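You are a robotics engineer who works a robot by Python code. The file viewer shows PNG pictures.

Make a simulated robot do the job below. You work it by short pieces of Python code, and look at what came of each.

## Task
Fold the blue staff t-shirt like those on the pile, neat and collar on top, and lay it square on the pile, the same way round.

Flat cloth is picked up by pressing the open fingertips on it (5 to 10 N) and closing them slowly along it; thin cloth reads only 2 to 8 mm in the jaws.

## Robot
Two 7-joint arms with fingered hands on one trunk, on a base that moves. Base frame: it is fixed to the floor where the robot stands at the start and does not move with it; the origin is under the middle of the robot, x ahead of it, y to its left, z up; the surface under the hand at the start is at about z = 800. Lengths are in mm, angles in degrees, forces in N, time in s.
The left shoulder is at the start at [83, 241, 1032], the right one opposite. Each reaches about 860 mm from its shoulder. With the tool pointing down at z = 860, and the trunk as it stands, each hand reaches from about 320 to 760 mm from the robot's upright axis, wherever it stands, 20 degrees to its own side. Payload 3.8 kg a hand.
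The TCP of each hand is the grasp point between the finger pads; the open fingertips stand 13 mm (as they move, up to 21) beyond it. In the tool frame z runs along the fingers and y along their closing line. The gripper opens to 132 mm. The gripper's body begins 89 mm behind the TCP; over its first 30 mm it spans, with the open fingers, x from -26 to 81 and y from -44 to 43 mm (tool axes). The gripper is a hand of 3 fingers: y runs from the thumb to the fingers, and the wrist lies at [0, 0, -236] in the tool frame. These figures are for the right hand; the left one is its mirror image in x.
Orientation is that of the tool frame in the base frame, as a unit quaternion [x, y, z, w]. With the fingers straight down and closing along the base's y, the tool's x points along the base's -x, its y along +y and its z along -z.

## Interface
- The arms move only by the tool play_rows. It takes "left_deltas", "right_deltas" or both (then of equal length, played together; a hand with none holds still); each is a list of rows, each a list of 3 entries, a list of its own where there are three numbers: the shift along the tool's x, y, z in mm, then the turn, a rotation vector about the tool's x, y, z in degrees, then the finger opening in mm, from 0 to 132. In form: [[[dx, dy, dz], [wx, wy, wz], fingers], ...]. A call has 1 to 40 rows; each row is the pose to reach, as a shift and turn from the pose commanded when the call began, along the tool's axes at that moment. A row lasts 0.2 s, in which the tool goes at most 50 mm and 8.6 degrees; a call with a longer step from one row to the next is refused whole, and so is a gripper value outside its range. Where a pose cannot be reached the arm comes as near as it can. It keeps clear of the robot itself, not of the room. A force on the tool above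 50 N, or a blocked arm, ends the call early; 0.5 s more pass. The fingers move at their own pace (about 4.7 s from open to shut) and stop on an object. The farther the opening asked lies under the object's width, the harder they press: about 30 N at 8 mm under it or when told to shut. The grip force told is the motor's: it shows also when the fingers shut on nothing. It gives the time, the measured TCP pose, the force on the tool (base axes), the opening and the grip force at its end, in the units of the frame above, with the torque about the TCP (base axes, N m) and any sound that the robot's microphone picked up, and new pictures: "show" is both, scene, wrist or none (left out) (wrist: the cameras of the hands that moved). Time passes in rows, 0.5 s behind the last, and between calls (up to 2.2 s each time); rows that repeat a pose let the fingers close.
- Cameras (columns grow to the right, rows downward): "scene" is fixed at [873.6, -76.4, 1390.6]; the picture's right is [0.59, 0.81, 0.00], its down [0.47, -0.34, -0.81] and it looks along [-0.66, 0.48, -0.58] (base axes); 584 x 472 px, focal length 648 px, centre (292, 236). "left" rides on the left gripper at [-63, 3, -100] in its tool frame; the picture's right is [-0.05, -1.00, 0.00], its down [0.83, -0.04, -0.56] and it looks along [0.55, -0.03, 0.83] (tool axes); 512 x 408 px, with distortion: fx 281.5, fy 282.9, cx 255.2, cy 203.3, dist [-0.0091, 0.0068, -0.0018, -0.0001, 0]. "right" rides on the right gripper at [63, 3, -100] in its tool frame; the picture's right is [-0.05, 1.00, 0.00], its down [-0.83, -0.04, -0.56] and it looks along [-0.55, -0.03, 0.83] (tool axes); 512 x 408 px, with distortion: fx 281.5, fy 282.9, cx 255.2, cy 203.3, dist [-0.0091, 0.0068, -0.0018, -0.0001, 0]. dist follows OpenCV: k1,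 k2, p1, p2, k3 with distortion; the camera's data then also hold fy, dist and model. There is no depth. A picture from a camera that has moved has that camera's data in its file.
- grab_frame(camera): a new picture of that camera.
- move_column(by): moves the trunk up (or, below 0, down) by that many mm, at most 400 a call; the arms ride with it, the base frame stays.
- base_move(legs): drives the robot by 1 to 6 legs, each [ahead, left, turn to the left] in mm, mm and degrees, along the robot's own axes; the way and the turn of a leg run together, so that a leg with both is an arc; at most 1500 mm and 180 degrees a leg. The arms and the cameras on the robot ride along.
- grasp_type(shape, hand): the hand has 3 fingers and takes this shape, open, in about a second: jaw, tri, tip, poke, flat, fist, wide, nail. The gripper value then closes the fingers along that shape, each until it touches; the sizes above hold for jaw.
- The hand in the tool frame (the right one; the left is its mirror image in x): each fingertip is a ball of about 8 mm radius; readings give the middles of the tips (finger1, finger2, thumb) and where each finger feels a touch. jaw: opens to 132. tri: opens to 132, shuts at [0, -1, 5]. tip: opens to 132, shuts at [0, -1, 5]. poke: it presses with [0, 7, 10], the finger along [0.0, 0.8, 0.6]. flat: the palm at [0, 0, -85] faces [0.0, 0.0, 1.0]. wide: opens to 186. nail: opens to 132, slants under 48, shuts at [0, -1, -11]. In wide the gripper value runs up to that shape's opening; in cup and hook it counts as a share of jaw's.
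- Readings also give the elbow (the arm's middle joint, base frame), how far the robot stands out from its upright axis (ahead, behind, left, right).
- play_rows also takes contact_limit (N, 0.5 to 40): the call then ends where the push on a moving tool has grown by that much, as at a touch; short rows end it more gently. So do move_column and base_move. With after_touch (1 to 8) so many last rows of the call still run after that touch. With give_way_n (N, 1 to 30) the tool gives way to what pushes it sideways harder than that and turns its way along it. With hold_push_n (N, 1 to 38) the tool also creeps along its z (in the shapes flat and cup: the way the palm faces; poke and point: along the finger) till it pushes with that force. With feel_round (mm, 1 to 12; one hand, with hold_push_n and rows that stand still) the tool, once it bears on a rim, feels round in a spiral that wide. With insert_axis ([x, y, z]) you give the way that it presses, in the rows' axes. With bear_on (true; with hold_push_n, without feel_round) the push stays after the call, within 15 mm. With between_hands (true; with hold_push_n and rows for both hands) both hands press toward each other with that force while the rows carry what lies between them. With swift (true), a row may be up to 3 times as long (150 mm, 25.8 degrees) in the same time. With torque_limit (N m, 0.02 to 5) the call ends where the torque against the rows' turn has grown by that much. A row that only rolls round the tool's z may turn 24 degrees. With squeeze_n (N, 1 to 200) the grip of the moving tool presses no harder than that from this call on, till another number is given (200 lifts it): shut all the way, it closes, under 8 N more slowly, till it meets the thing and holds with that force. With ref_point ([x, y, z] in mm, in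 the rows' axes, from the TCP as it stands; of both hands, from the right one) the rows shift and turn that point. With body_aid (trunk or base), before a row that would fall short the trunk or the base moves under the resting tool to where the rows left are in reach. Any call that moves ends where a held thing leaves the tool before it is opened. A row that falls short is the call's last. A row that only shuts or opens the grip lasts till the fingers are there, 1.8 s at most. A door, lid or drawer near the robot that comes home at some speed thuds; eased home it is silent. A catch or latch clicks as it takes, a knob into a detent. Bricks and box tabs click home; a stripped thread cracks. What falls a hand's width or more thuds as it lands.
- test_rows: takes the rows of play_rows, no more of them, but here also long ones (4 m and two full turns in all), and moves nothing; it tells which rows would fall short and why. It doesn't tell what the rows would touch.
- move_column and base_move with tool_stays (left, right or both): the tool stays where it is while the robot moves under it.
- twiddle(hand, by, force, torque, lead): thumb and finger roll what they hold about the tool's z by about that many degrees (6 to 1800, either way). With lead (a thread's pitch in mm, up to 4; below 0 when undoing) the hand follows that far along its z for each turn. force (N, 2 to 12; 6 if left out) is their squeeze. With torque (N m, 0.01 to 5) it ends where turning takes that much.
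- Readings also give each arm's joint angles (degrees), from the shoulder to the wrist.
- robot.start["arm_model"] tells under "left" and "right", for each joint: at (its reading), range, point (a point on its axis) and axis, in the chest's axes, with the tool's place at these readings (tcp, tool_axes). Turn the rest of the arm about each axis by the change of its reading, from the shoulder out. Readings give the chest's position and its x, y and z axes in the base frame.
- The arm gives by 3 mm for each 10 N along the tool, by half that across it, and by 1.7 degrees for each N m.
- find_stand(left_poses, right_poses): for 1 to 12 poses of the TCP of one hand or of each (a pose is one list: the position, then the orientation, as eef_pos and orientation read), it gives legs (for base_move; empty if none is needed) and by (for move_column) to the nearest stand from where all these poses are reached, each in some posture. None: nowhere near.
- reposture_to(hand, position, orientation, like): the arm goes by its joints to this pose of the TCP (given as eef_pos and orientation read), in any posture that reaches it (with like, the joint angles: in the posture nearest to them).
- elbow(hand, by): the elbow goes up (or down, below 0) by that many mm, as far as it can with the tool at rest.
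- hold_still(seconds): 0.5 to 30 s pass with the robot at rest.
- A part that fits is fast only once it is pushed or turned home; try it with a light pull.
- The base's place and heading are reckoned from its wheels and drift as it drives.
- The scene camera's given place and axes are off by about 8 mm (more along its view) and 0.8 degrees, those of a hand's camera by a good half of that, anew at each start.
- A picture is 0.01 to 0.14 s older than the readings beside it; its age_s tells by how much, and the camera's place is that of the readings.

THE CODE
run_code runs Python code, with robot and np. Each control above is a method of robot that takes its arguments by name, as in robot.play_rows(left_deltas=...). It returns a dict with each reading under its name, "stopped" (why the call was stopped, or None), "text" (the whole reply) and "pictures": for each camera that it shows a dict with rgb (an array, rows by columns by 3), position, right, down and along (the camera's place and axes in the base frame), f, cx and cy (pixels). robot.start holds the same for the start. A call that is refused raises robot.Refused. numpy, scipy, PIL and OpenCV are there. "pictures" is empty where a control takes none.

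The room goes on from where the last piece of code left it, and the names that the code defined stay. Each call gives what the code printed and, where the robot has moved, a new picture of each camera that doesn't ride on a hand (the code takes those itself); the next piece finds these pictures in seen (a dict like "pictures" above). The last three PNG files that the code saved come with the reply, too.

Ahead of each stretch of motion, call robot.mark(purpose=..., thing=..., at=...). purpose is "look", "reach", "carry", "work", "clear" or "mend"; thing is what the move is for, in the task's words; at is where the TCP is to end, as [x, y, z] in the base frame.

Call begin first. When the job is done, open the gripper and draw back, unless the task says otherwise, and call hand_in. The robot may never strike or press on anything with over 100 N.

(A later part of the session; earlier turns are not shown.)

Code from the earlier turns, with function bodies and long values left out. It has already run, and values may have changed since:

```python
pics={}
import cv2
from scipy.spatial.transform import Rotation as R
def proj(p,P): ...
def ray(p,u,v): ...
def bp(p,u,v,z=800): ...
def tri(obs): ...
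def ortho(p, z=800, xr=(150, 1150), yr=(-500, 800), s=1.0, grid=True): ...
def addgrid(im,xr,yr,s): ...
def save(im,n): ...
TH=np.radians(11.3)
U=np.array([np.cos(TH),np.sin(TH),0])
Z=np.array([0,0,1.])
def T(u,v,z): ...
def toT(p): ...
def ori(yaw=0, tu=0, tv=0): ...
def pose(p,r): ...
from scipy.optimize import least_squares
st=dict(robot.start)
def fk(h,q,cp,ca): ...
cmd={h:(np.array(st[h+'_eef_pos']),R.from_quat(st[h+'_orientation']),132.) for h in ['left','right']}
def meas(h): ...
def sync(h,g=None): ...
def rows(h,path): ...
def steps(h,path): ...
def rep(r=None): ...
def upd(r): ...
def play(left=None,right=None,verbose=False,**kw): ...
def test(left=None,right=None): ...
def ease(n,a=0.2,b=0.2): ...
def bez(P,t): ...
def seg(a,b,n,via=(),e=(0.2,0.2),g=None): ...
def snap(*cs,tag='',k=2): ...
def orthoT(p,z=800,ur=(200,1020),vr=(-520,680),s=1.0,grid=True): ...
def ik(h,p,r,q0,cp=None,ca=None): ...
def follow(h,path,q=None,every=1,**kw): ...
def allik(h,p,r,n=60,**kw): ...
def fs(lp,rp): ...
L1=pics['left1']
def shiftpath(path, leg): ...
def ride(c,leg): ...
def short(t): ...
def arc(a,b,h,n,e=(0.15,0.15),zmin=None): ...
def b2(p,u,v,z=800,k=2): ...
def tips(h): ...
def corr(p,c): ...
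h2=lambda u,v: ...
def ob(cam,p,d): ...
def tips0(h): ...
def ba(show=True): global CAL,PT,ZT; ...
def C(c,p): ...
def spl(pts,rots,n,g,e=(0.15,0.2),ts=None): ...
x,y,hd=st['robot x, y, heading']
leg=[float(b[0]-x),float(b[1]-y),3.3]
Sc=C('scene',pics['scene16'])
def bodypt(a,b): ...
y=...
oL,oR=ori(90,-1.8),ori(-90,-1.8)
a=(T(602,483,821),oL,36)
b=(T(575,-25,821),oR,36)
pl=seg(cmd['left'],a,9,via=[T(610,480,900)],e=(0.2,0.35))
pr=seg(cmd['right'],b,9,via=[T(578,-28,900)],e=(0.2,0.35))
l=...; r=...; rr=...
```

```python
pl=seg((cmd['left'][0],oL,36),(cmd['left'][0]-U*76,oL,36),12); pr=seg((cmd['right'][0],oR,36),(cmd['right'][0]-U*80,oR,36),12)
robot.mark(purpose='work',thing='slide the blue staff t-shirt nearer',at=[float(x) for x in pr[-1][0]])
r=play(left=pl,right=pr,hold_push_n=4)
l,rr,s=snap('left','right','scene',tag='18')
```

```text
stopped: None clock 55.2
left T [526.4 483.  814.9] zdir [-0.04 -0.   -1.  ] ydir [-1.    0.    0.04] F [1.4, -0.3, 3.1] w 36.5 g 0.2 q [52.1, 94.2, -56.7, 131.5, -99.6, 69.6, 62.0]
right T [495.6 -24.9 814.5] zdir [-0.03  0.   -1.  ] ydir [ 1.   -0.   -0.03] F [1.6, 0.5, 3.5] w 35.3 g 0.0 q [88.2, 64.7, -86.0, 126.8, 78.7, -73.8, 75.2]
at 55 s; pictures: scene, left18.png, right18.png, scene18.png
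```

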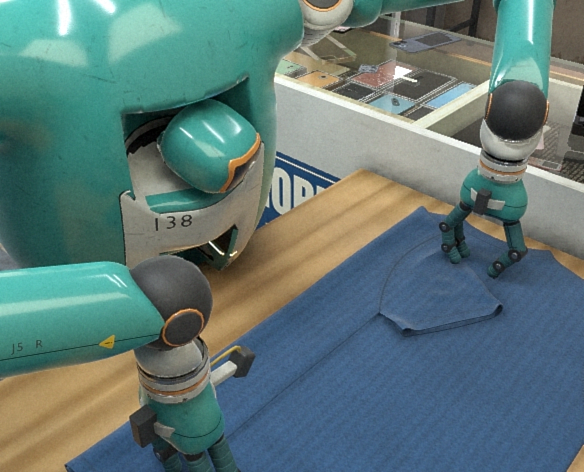

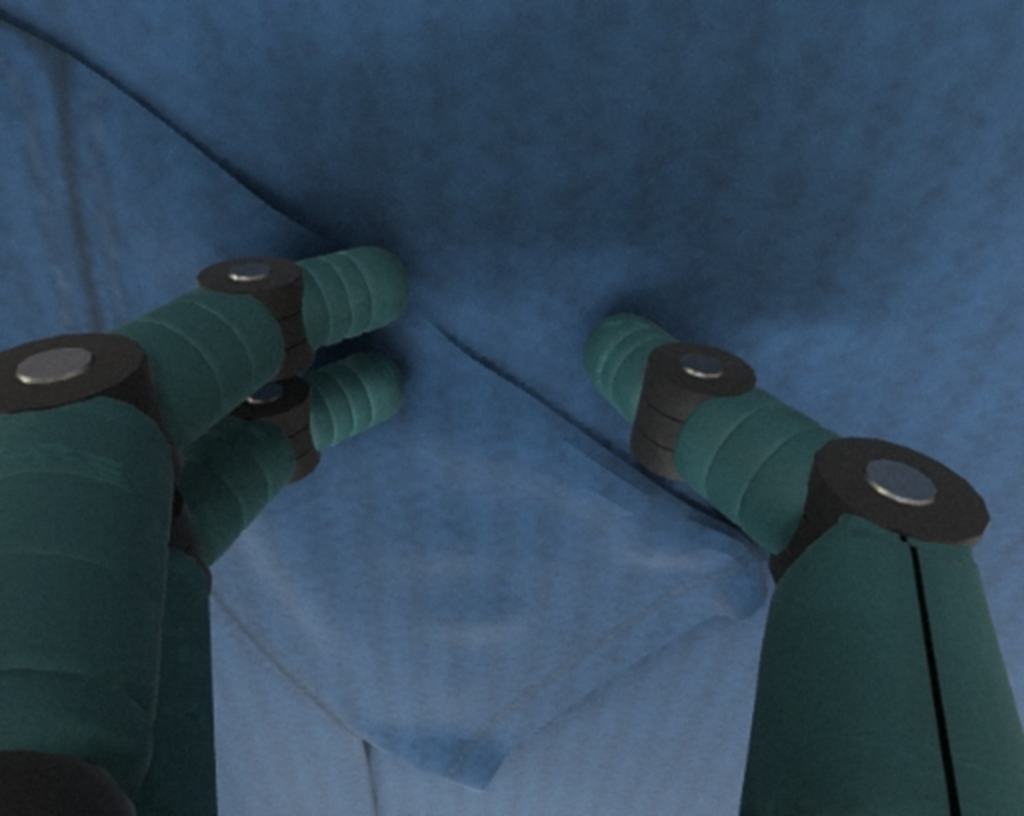

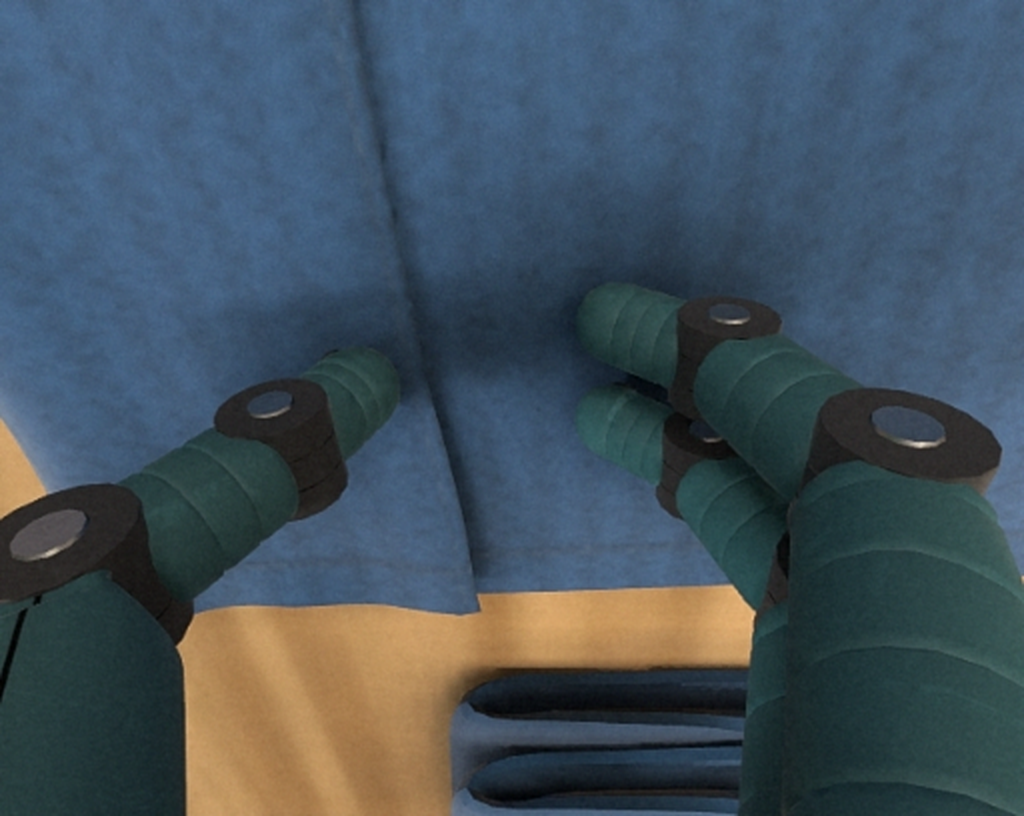

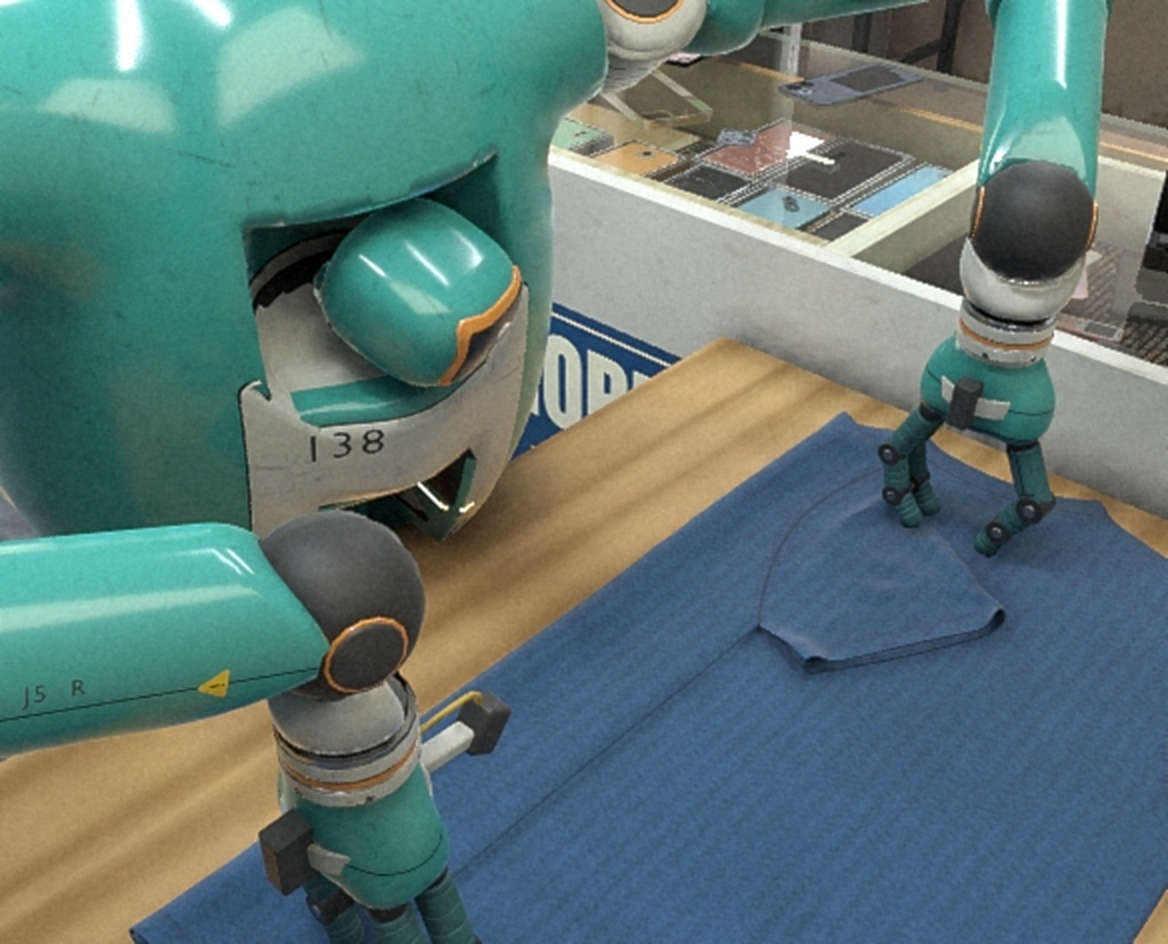

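```python
a=(T(835,428,868),ori(90),38); b=(T(720,-70,868),ori(-90),38)
pl=seg(cmd['left'],a,12,via=[cmd['left'][0]+Z*90,T(780,435,910)]); pr=seg(cmd['right'],b,12,via=[cmd['right'][0]+Z*90,T(680,-62,910)])
r=test(left=pl,right=pr)
if 'fall short' not in r['text']:
    robot.mark(purpose='reach',thing='far sleeve and hem corner of the blue staff t-shirt',at=[float(x) for x in b[0]])
    r=play(left=pl,right=pr)
    l,rr,s=snap('left','right','scene',tag='19')
    save(orthoT(C('scene',s),804,(300,800),(-150,680),1.4),'a.png')
    save(np.hstack([orthoT(C('left',l),802,(600,1000),(100,520),2),orthoT(C('right',rr),802,(600,1000),(-250,50),2)]),'b.png')
```

```text
L steps (np.float64(44.8), np.float64(0.2))
R steps (np.float64(32.7), np.float64(0.2))
every row is in reach
left fingertips at the last pose, as now bent (base frame): [[706.0, 590.0, 862.0], [710.0, 566.0, 862.0], [761.0, 589.0, 863.0]]
right fingertips at the last pose, as now bent (base frame): [[742.0, 90.0, 860.0], [747.0, 66.0, 859.0], [693.0, 67.0, 861.0]]
stopped: None clock 58.1
left T [834.2 427.6 866.7] zdir [ 0.    0.01 -1.  ] ydir [-1.  0. -0.] F [0.0, 0.0, 0.1] w 37.4 g 0.2 q [85.5, 50.7, -57.9, 52.2, -100.5, 89.9, 25.8]
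right T [719.9 -69.9 864.9] zdir [-0.01 -0.   -1.  ] ydir [ 1.   -0.   -0.01] F [0.2, 0.2, -0.4] w 37.2 g 0.1 q [97.1, 49.3, -81.4, 72.7, 93.7, -80.3, 36.1]
at 58 s; pictures: scene, scene19.png, a.png, b.png
```

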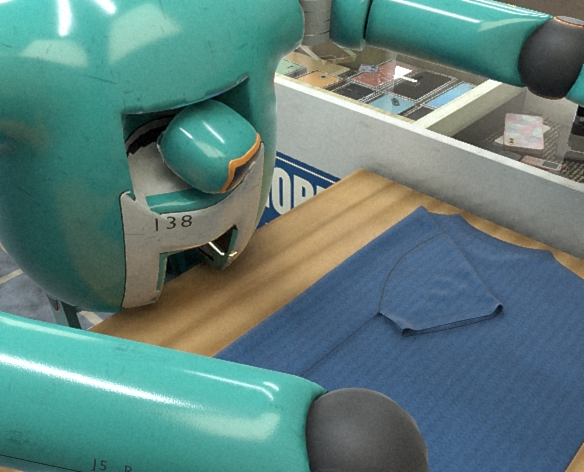

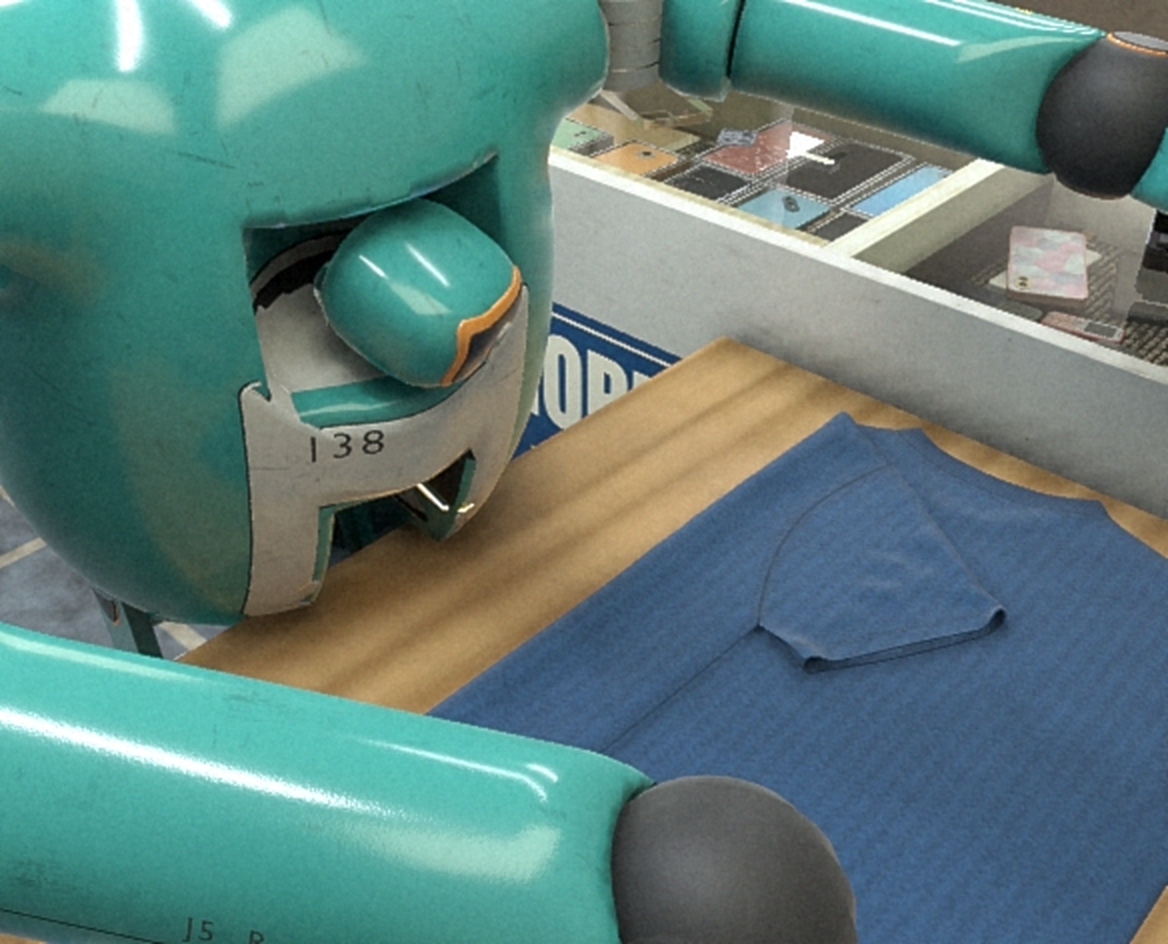

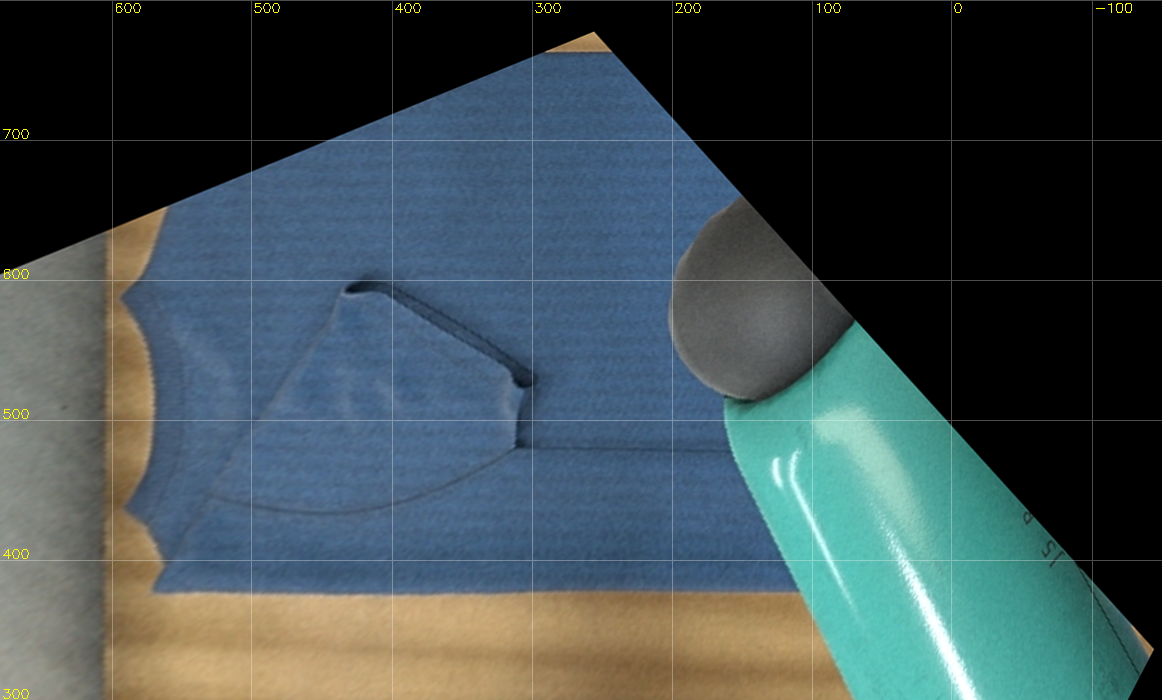

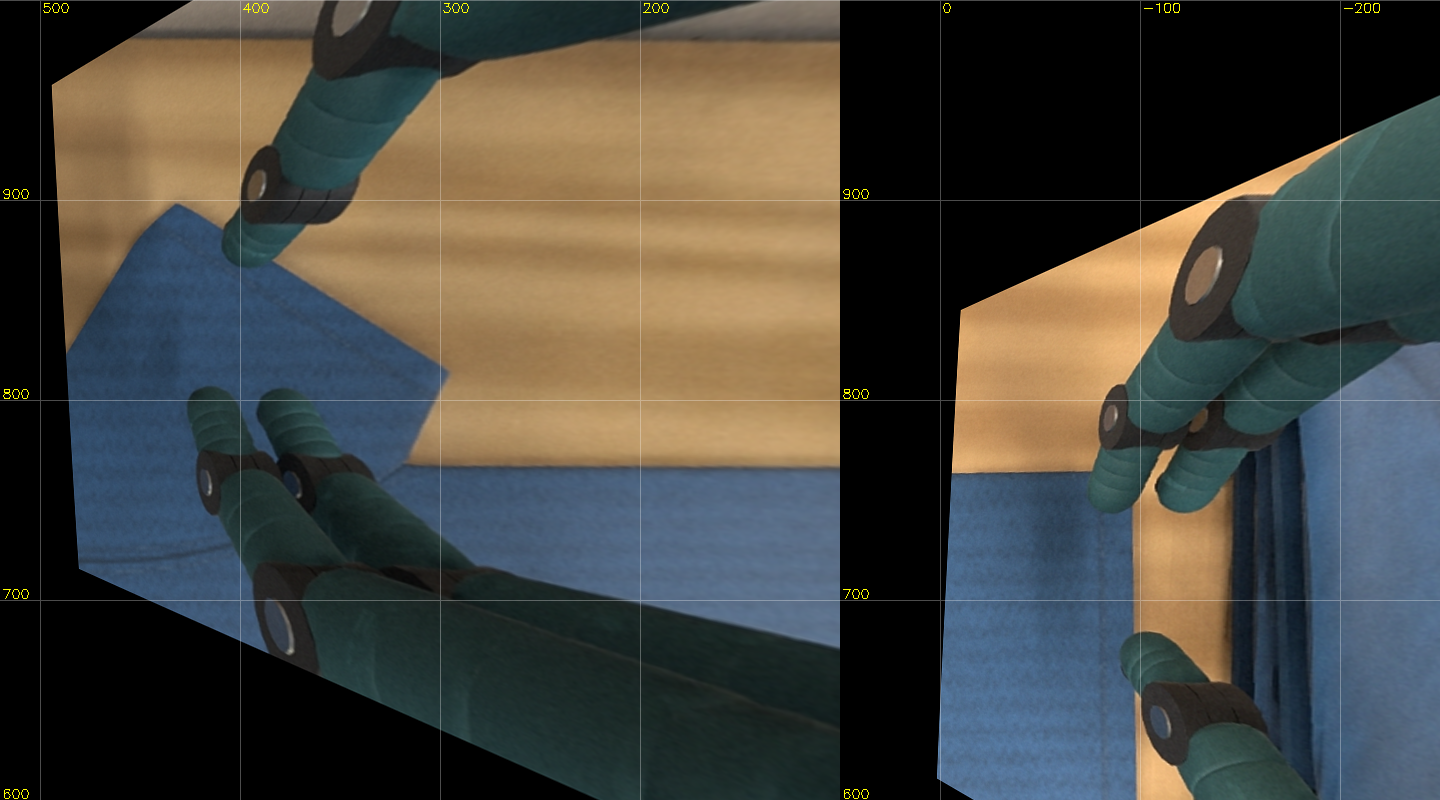

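```python
def f(x):
    Rb=R.from_euler('z',3.6,degrees=True); b0=np.array([127.6,218.3,0])
    return np.r_[proj(Sc,Rb.apply([x[0],x[1],x[2]])+b0)-h2(441,540),proj(Sc,Rb.apply([x[0],-x[1],x[2]])+b0)-h2(310,605)]
s_=least_squares(f,[90,50,820.]); print('belly tips',s_.x.round(),s_.fun.round(1))
oL,oR=ori(90,-0.5),ori(-90,0.3)
a=(T(850,424,822),oL,38); b=(T(730,-72,824),oR,38)
robot.mark(purpose='reach',thing='far sleeve and hem corner of the blue staff t-shirt',at=[float(x) for x in T(730,-72,814)])
r=play(left=seg(cmd['left'],a,5,e=(0.2,0.4),g=38),right=seg(cmd['right'],b,5,e=(0.2,0.4),g=38)); tq={h:np.array(st[h+'_ft_torque']) for h in cmd}
r=play(left=[a]*8,right=[b]*8,hold_push_n=8)
for h in cmd: print(h,toT(np.array(st[h+'_ft_torque'])-tq[h]).round(2),st[h+'_fingertips'])
l,rr=snap('left','right',tag='20')
```

```text
belly tips [ 86.  54. 806.] [ 0.1  0.3 -0.1 -0.2]
stopped: None clock 59.4
left T [849.3 424.6 820.7] zdir [-0.01  0.   -1.  ] ydir [-1.    0.    0.01] F [-0.1, 0.0, -0.1] w 37.4 g 0.1 q [85.4, 43.3, -59.3, 38.1, -101.6, 85.0, 18.9]
right T [729.7 -70.7 821.1] zdir [ 0. -0. -1.] ydir [ 1. -0.  0.] F [0.4, -0.5, -0.4] w 37.2 g 0.1 q [93.4, 45.8, -81.8, 67.7, 91.1, -76.5, 33.9]
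stopped: None clock 61.5
left T [849.8 424.1 815.7] zdir [ 0.  0. -1.] ydir [-1.  0. -0.] F [-0.3, 0.6, 8.6] w 36.5 g 0.1 q [85.1, 42.8, -59.4, 37.3, -101.8, 84.0, 18.6]
right T [728.8 -71.4 811.4] zdir [ 0.  0. -1.] ydir [ 1. -0.  0.] F [-1.6, -0.5, 8.6] w 36.8 g 0.0 q [92.4, 45.0, -81.7, 66.4, 90.7, -75.9, 33.3]
left [ 0.03 -0.13  0.02] [[-12.2, 26.8, 5.8], [12.5, 27.6, 6.1], [-0.1, -27.9, 4.5]]
right [-0.05  0.1  -0.01] [[11.7, 25.9, 5.3], [-12.2, 27.1, 4.8], [0.4, -28.3, 4.4]]
at 62 s; pictures: scene, left20.png, right20.png
```

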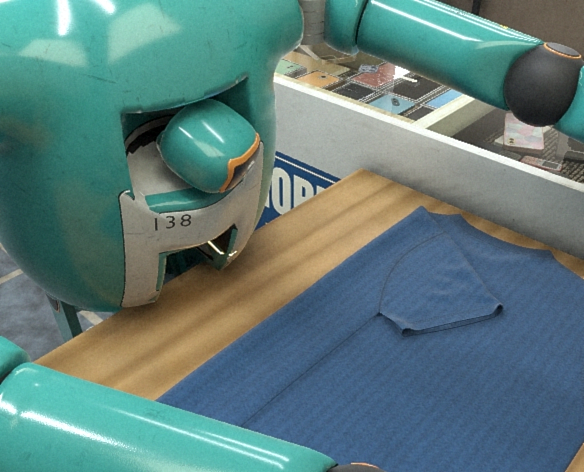

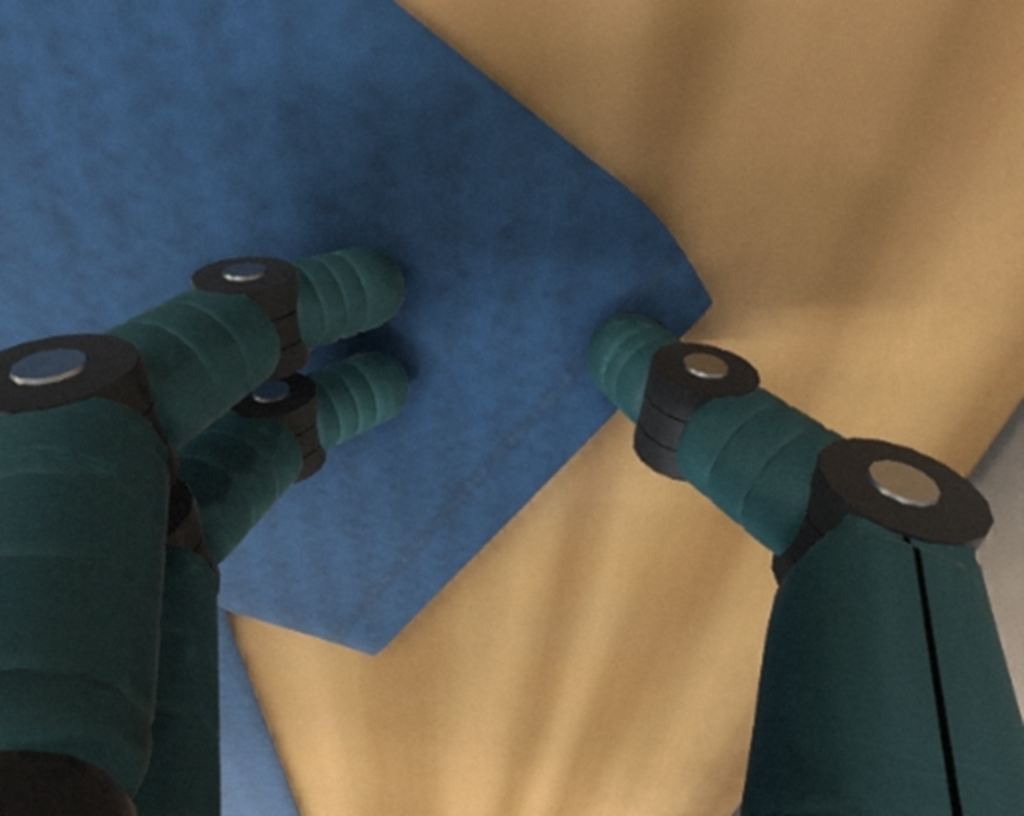

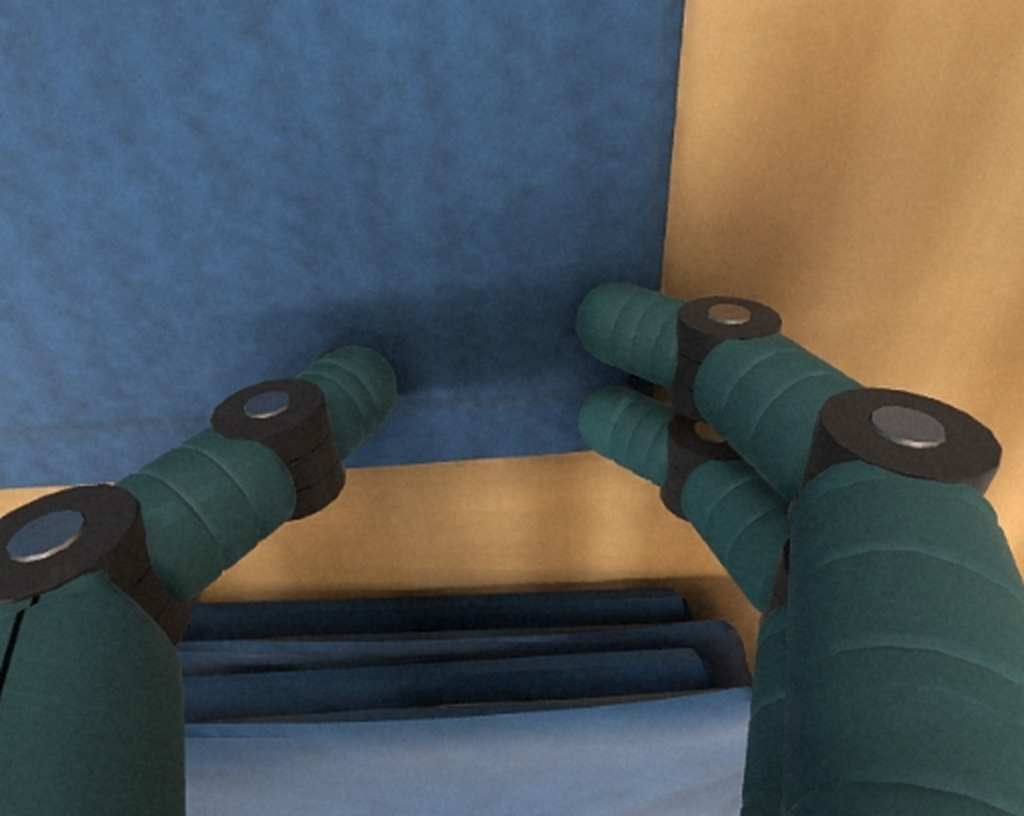

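```python
oL,oR=ori(90,-0.3),ori(-90,0.15)
gs=(34,30,26,22,18,14,10,5,0)
pl=[(cmd['left'][0]-U*(38-g)/2*0.95,oL,g) for g in gs]; pr=[(cmd['right'][0]-U*(38-g)/2*1.0,oR,g) for g in gs]
robot.mark(purpose='work',thing='pinch the far sleeve and hem corner of the blue staff t-shirt',at=[float(x) for x in pr[-1][0]])
r=play(left=pl,right=pr,hold_push_n=8,squeeze_n=15)
for h in cmd: print(h,toT(np.array(st[h+'_ft_torque'])-tq[h]).round(2),st[h+'_fingertips'])
l,rr=snap('left','right',tag='21')
```

```text
stopped: None clock 63.8
left T [832.3 424.3 812.4] zdir [-0.01 -0.   -1.  ] ydir [-1.   -0.    0.01] F [2.2, -0.1, 7.9] w 9.0 g 15.0 q [82.1, 47.0, -59.0, 47.6, -101.3, 84.7, 24.1]
right T [712.4 -71.4 809. ] zdir [ 0.01  0.   -1.  ] ydir [ 1.   -0.    0.01] F [2.7, 1.0, 9.1] w 10.5 g 14.9 q [91.4, 48.3, -81.7, 73.5, 89.1, -74.6, 37.3]
left [ 0.   -0.03 -0.01] [[-11.6, 7.1, 2.5], [11.8, 6.3, 2.4], [-0.4, -6.3, -0.3]]
right [-0.07 -0.08 -0.01] [[12.0, 9.4, 2.9], [-12.4, 9.9, 2.4], [0.4, -7.1, 1.7]]
at 64 s; pictures: scene, left21.png, right21.png
```

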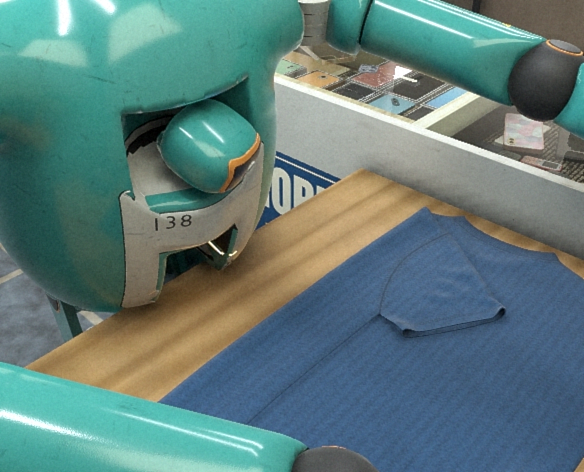

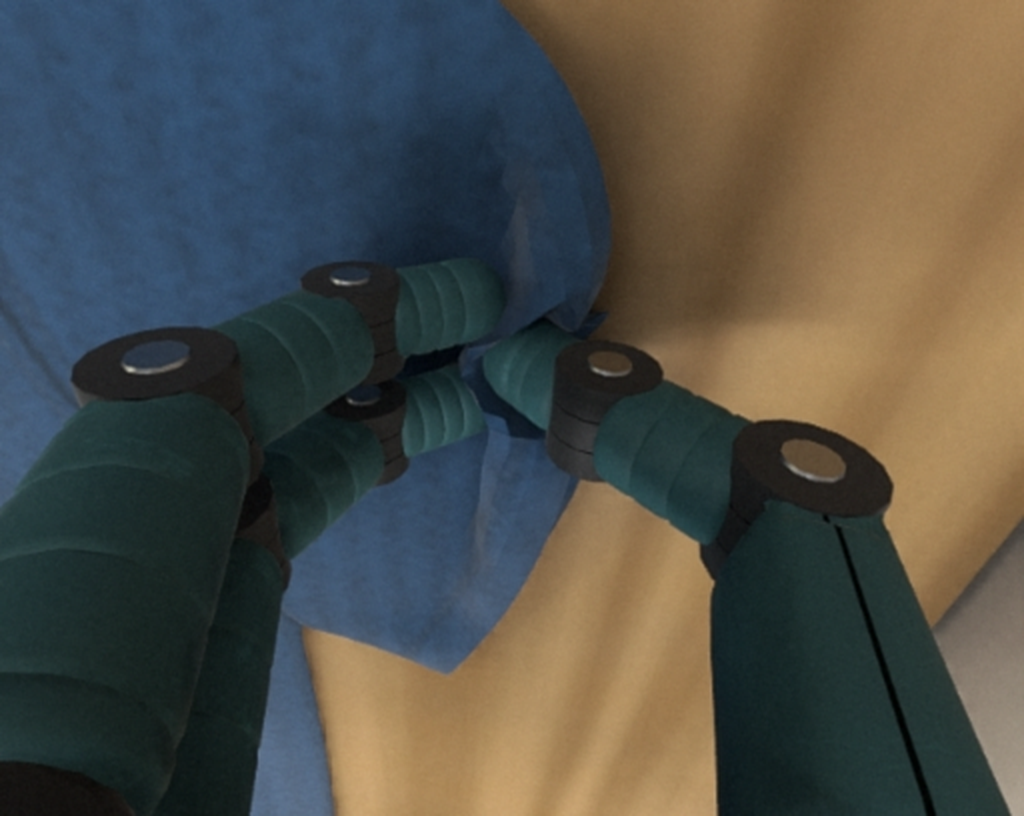

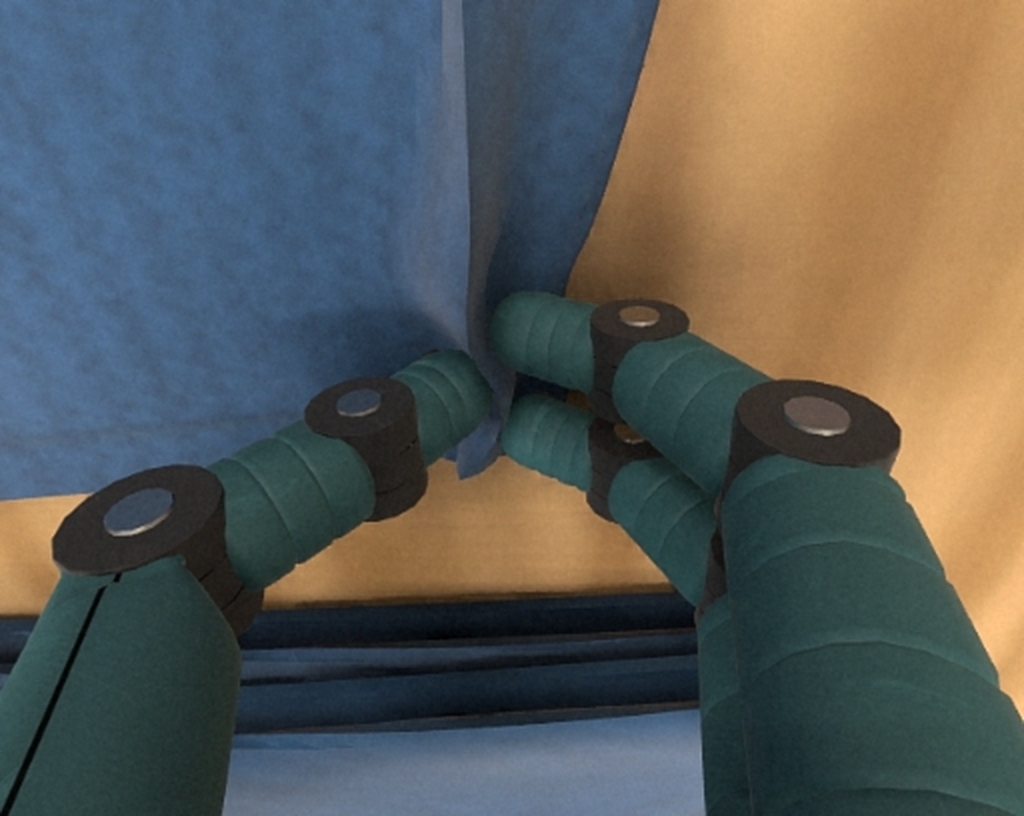

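```python
def legto(u,v,hT):
    x,y,hd=st['robot x, y, heading']; d=R.from_euler('z',-hd,degrees=True).apply(T(u,v,0)-np.array([x,y,0]))
    return [float(d[0]),float(d[1]),float(hT+np.degrees(TH)-hd)]
def chain(c,keys,n=3):
    out=[]
    for k in keys:
        out+=seg(c,k,n,e=(0,0)); c=k
    return out
print('base edge',[toT(bp(C('left',L1),330,200,z)).round() for z in (100,300,500)])
KL=[(T(660,424,960),ori(90),0),(T(496,424,840),ori(90,15),0),(T(400,424,828),ori(90,-10),0),(T(450,450,930),ori(70),0),(T(632,520,880),ori(0),0),(T(632,524,813),ori(0),0),(T(632,400,980),ori(0),0)]
KR=[(T(665,-72,855),ori(-90),0),(T(614,-72,830),ori(-90,20),0),(T(535,-72,822),ori(-90,-6),0),(T(500,100,930),ori(-60),0),(T(406,520,880),ori(0),0),(T(406,524,813),ori(0),0),(T(406,400,980),ori(0),0)]
for stand in [(100,290,0),(100,250,0),(60,290,0),(100,290,10),(100,250,10),(120,250,15),(100,200,10),(130,290,-5)]:
    leg=legto(*stand)
    pl=chain(cmd['left'],shiftpath(KL,leg),5); pr=chain(cmd['right'],shiftpath(KR,leg),5)
    print(stand,short(robot.test_rows(left_deltas=rows('left',pl),right_deltas=rows('right',pr))['text']))
print(fs([k[:2] for k in KL[5:6]],[k[:2] for k in KR[5:6]]))
```

```text
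base edge [array([-338.,   30.,  100.]), array([-196.,   77.,  300.]), array([-55., 124., 500.])]
(100, 290, 0) every row is in reach
(100, 250, 0) every row is in reach
(60, 290, 0) every row is in reach
(100, 290, 10) every row is in reach
(100, 250, 10) every row is in reach
(120, 250, 15) every row is in reach
(100, 200, 10) every row is in reach
(130, 290, -5) every row is in reach
legs: [[0.0, 75.0, 0.0], [0.0, 0.0, 30.0]] by: 0.0
at 64 s; pictures: scene
```

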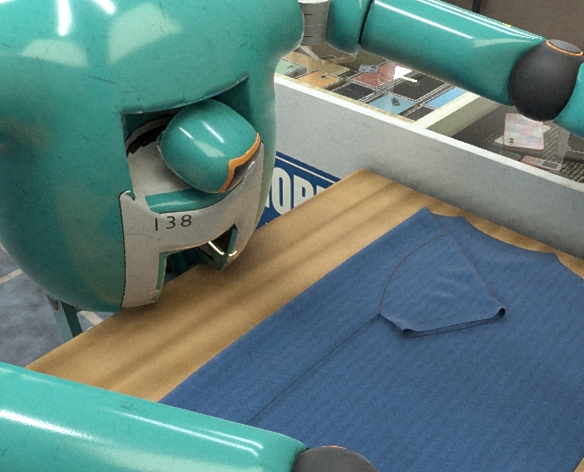

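```python
pl=spl([cmd['left'][0],T(800,424,870),T(740,424,932),T(668,424,955)],[cmd['left'][1],ori(90),ori(90),ori(90,2)],11,0)
pr=spl([cmd['right'][0],T(707,-72,825),T(690,-72,841),T(664,-72,850)],[cmd['right'][1],ori(-90),ori(-90),ori(-90,4)],11,0)
r=test(left=pl,right=pr)
if 'fall short' not in r['text']:
    robot.mark(purpose='work',thing='fold the far side of the blue staff t-shirt',at=[float(x) for x in pr[-1][0]])
    r=play(left=pl,right=pr)
    snap('left','right','scene',tag='22')
```

```text
L steps (np.float64(29.4), np.float64(0.8))
R steps (np.float64(9.2), np.float64(1.5))
every row is in reach
left fingertips at the last pose, as now bent (base frame): [[563.0, 556.0, 949.0], [568.0, 533.0, 948.0], [578.0, 547.0, 952.0]]
right fingertips at the last pose, as now bent (base frame): [[670.0, 72.0, 843.0], [676.0, 49.0, 843.0], [657.0, 57.0, 844.0]]
stopped: None clock 66.5
left T [667.6 423.7 951.8] zdir [ 0.02  0.   -1.  ] ydir [-1.    0.   -0.02] F [0.0, -0.2, 0.0] w 2.3 g 14.9 q [77.0, 77.3, -49.0, 108.5, -89.2, 95.8, 56.7]
right T [662.5 -72.3 845.6] zdir [ 0.06 -0.   -1.  ] ydir [1.   0.01 0.06] F [0.4, 0.1, -0.4] w 7.8 g 15.1 q [91.9, 59.0, -80.1, 94.4, 86.1, -75.3, 47.9]
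at 67 s; pictures: scene, left22.png, right22.png, scene22.png
```

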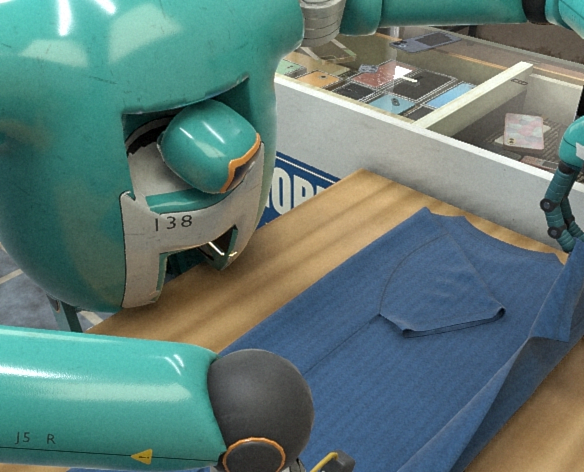

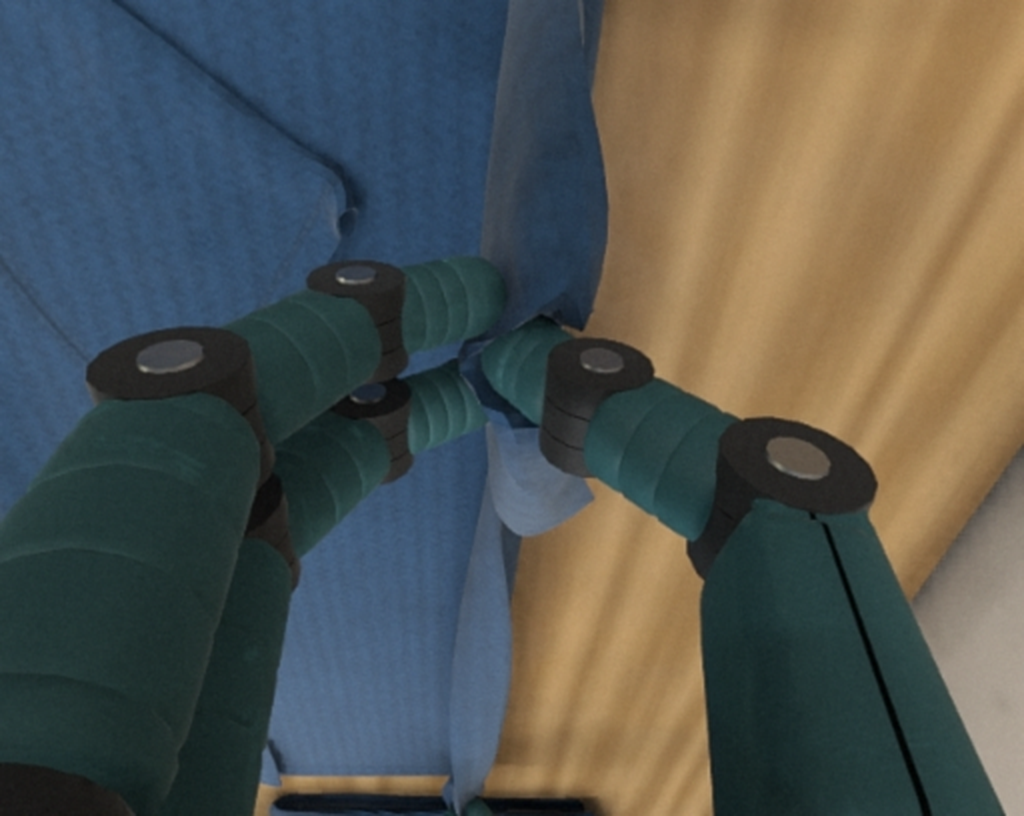

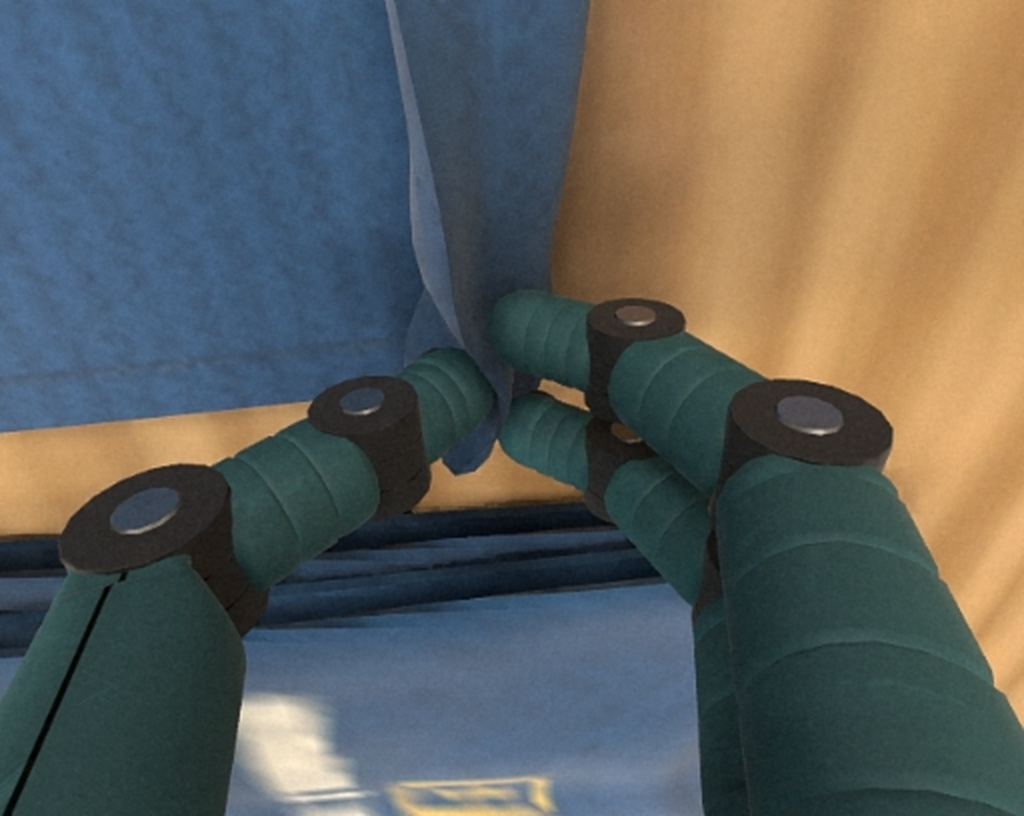

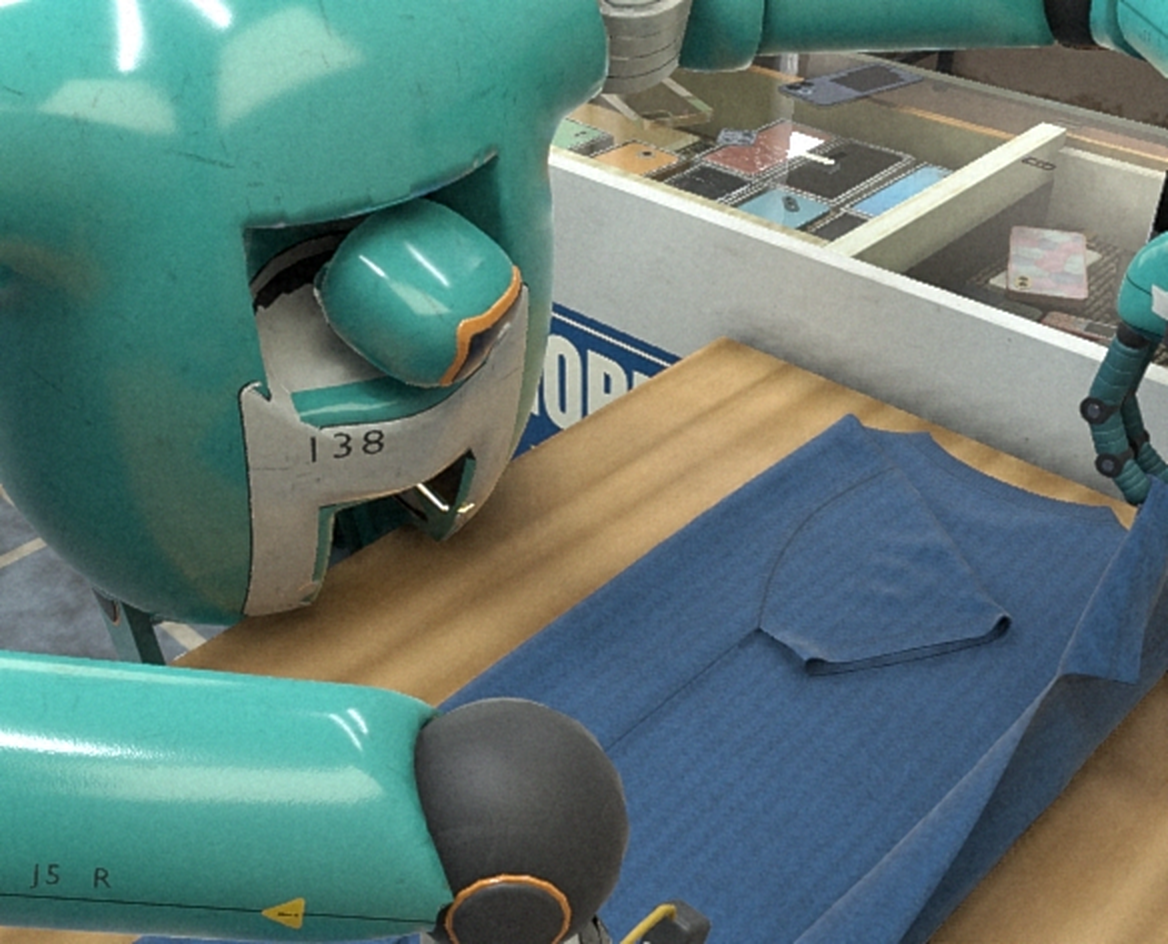

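```python
pl=spl([cmd['left'][0],T(600,424,938),T(540,424,895),T(499,424,843)],[cmd['left'][1],ori(90,2),ori(90,1),ori(90,0)],10,0)
pr=spl([cmd['right'][0],T(645,-72,849),T(627,-72,843),T(615,-72,834)],[cmd['right'][1],ori(-90,10),ori(-90,16),ori(-90,20)],10,0)
r=test(left=pl,right=pr)
if 'fall short' not in r['text']:
    robot.mark(purpose='work',thing='fold the far side of the blue staff t-shirt',at=[float(x) for x in pr[-1][0]])
    r=play(left=pl,right=pr)
    l,rr,s=snap('left','right','scene',tag='23')
    save(orthoT(C('scene',s),805,(300,800),(-150,680),1.4),'a.png')
    save(np.hstack([orthoT(C('left',l),805,(350,750),(100,520),2),orthoT(C('right',rr),805,(350,750),(-250,50),2)]),'b.png')
```

```text
L steps (np.float64(27.0), np.float64(0.5))
R steps (np.float64(7.1), np.float64(2.3))
every row is in reach
left fingertips at the last pose, as now bent (base frame): [[396.0, 523.0, 837.0], [401.0, 500.0, 837.0], [411.0, 514.0, 839.0]]
right fingertips at the last pose, as now bent (base frame): [[623.0, 63.0, 829.0], [628.0, 39.0, 829.0], [610.0, 48.0, 825.0]]
stopped: None clock 69.7
left T [498.  423.7 841. ] zdir [-0.  0. -1.] ydir [-1.  0.  0.] F [0.6, -0.3, 0.2] w 2.3 g 14.7 q [54.8, 86.8, -52.8, 141.6, -103.3, 79.7, 77.8]
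right T [613.6 -72.4 829.5] zdir [ 0.33 -0.   -0.94] ydir [0.94 0.   0.33] F [-0.1, 0.4, -0.2] w 7.8 g 15.2 q [85.1, 69.4, -82.6, 120.0, 60.8, -65.2, 70.0]
at 71 s; pictures: scene, scene23.png, a.png, b.png
```

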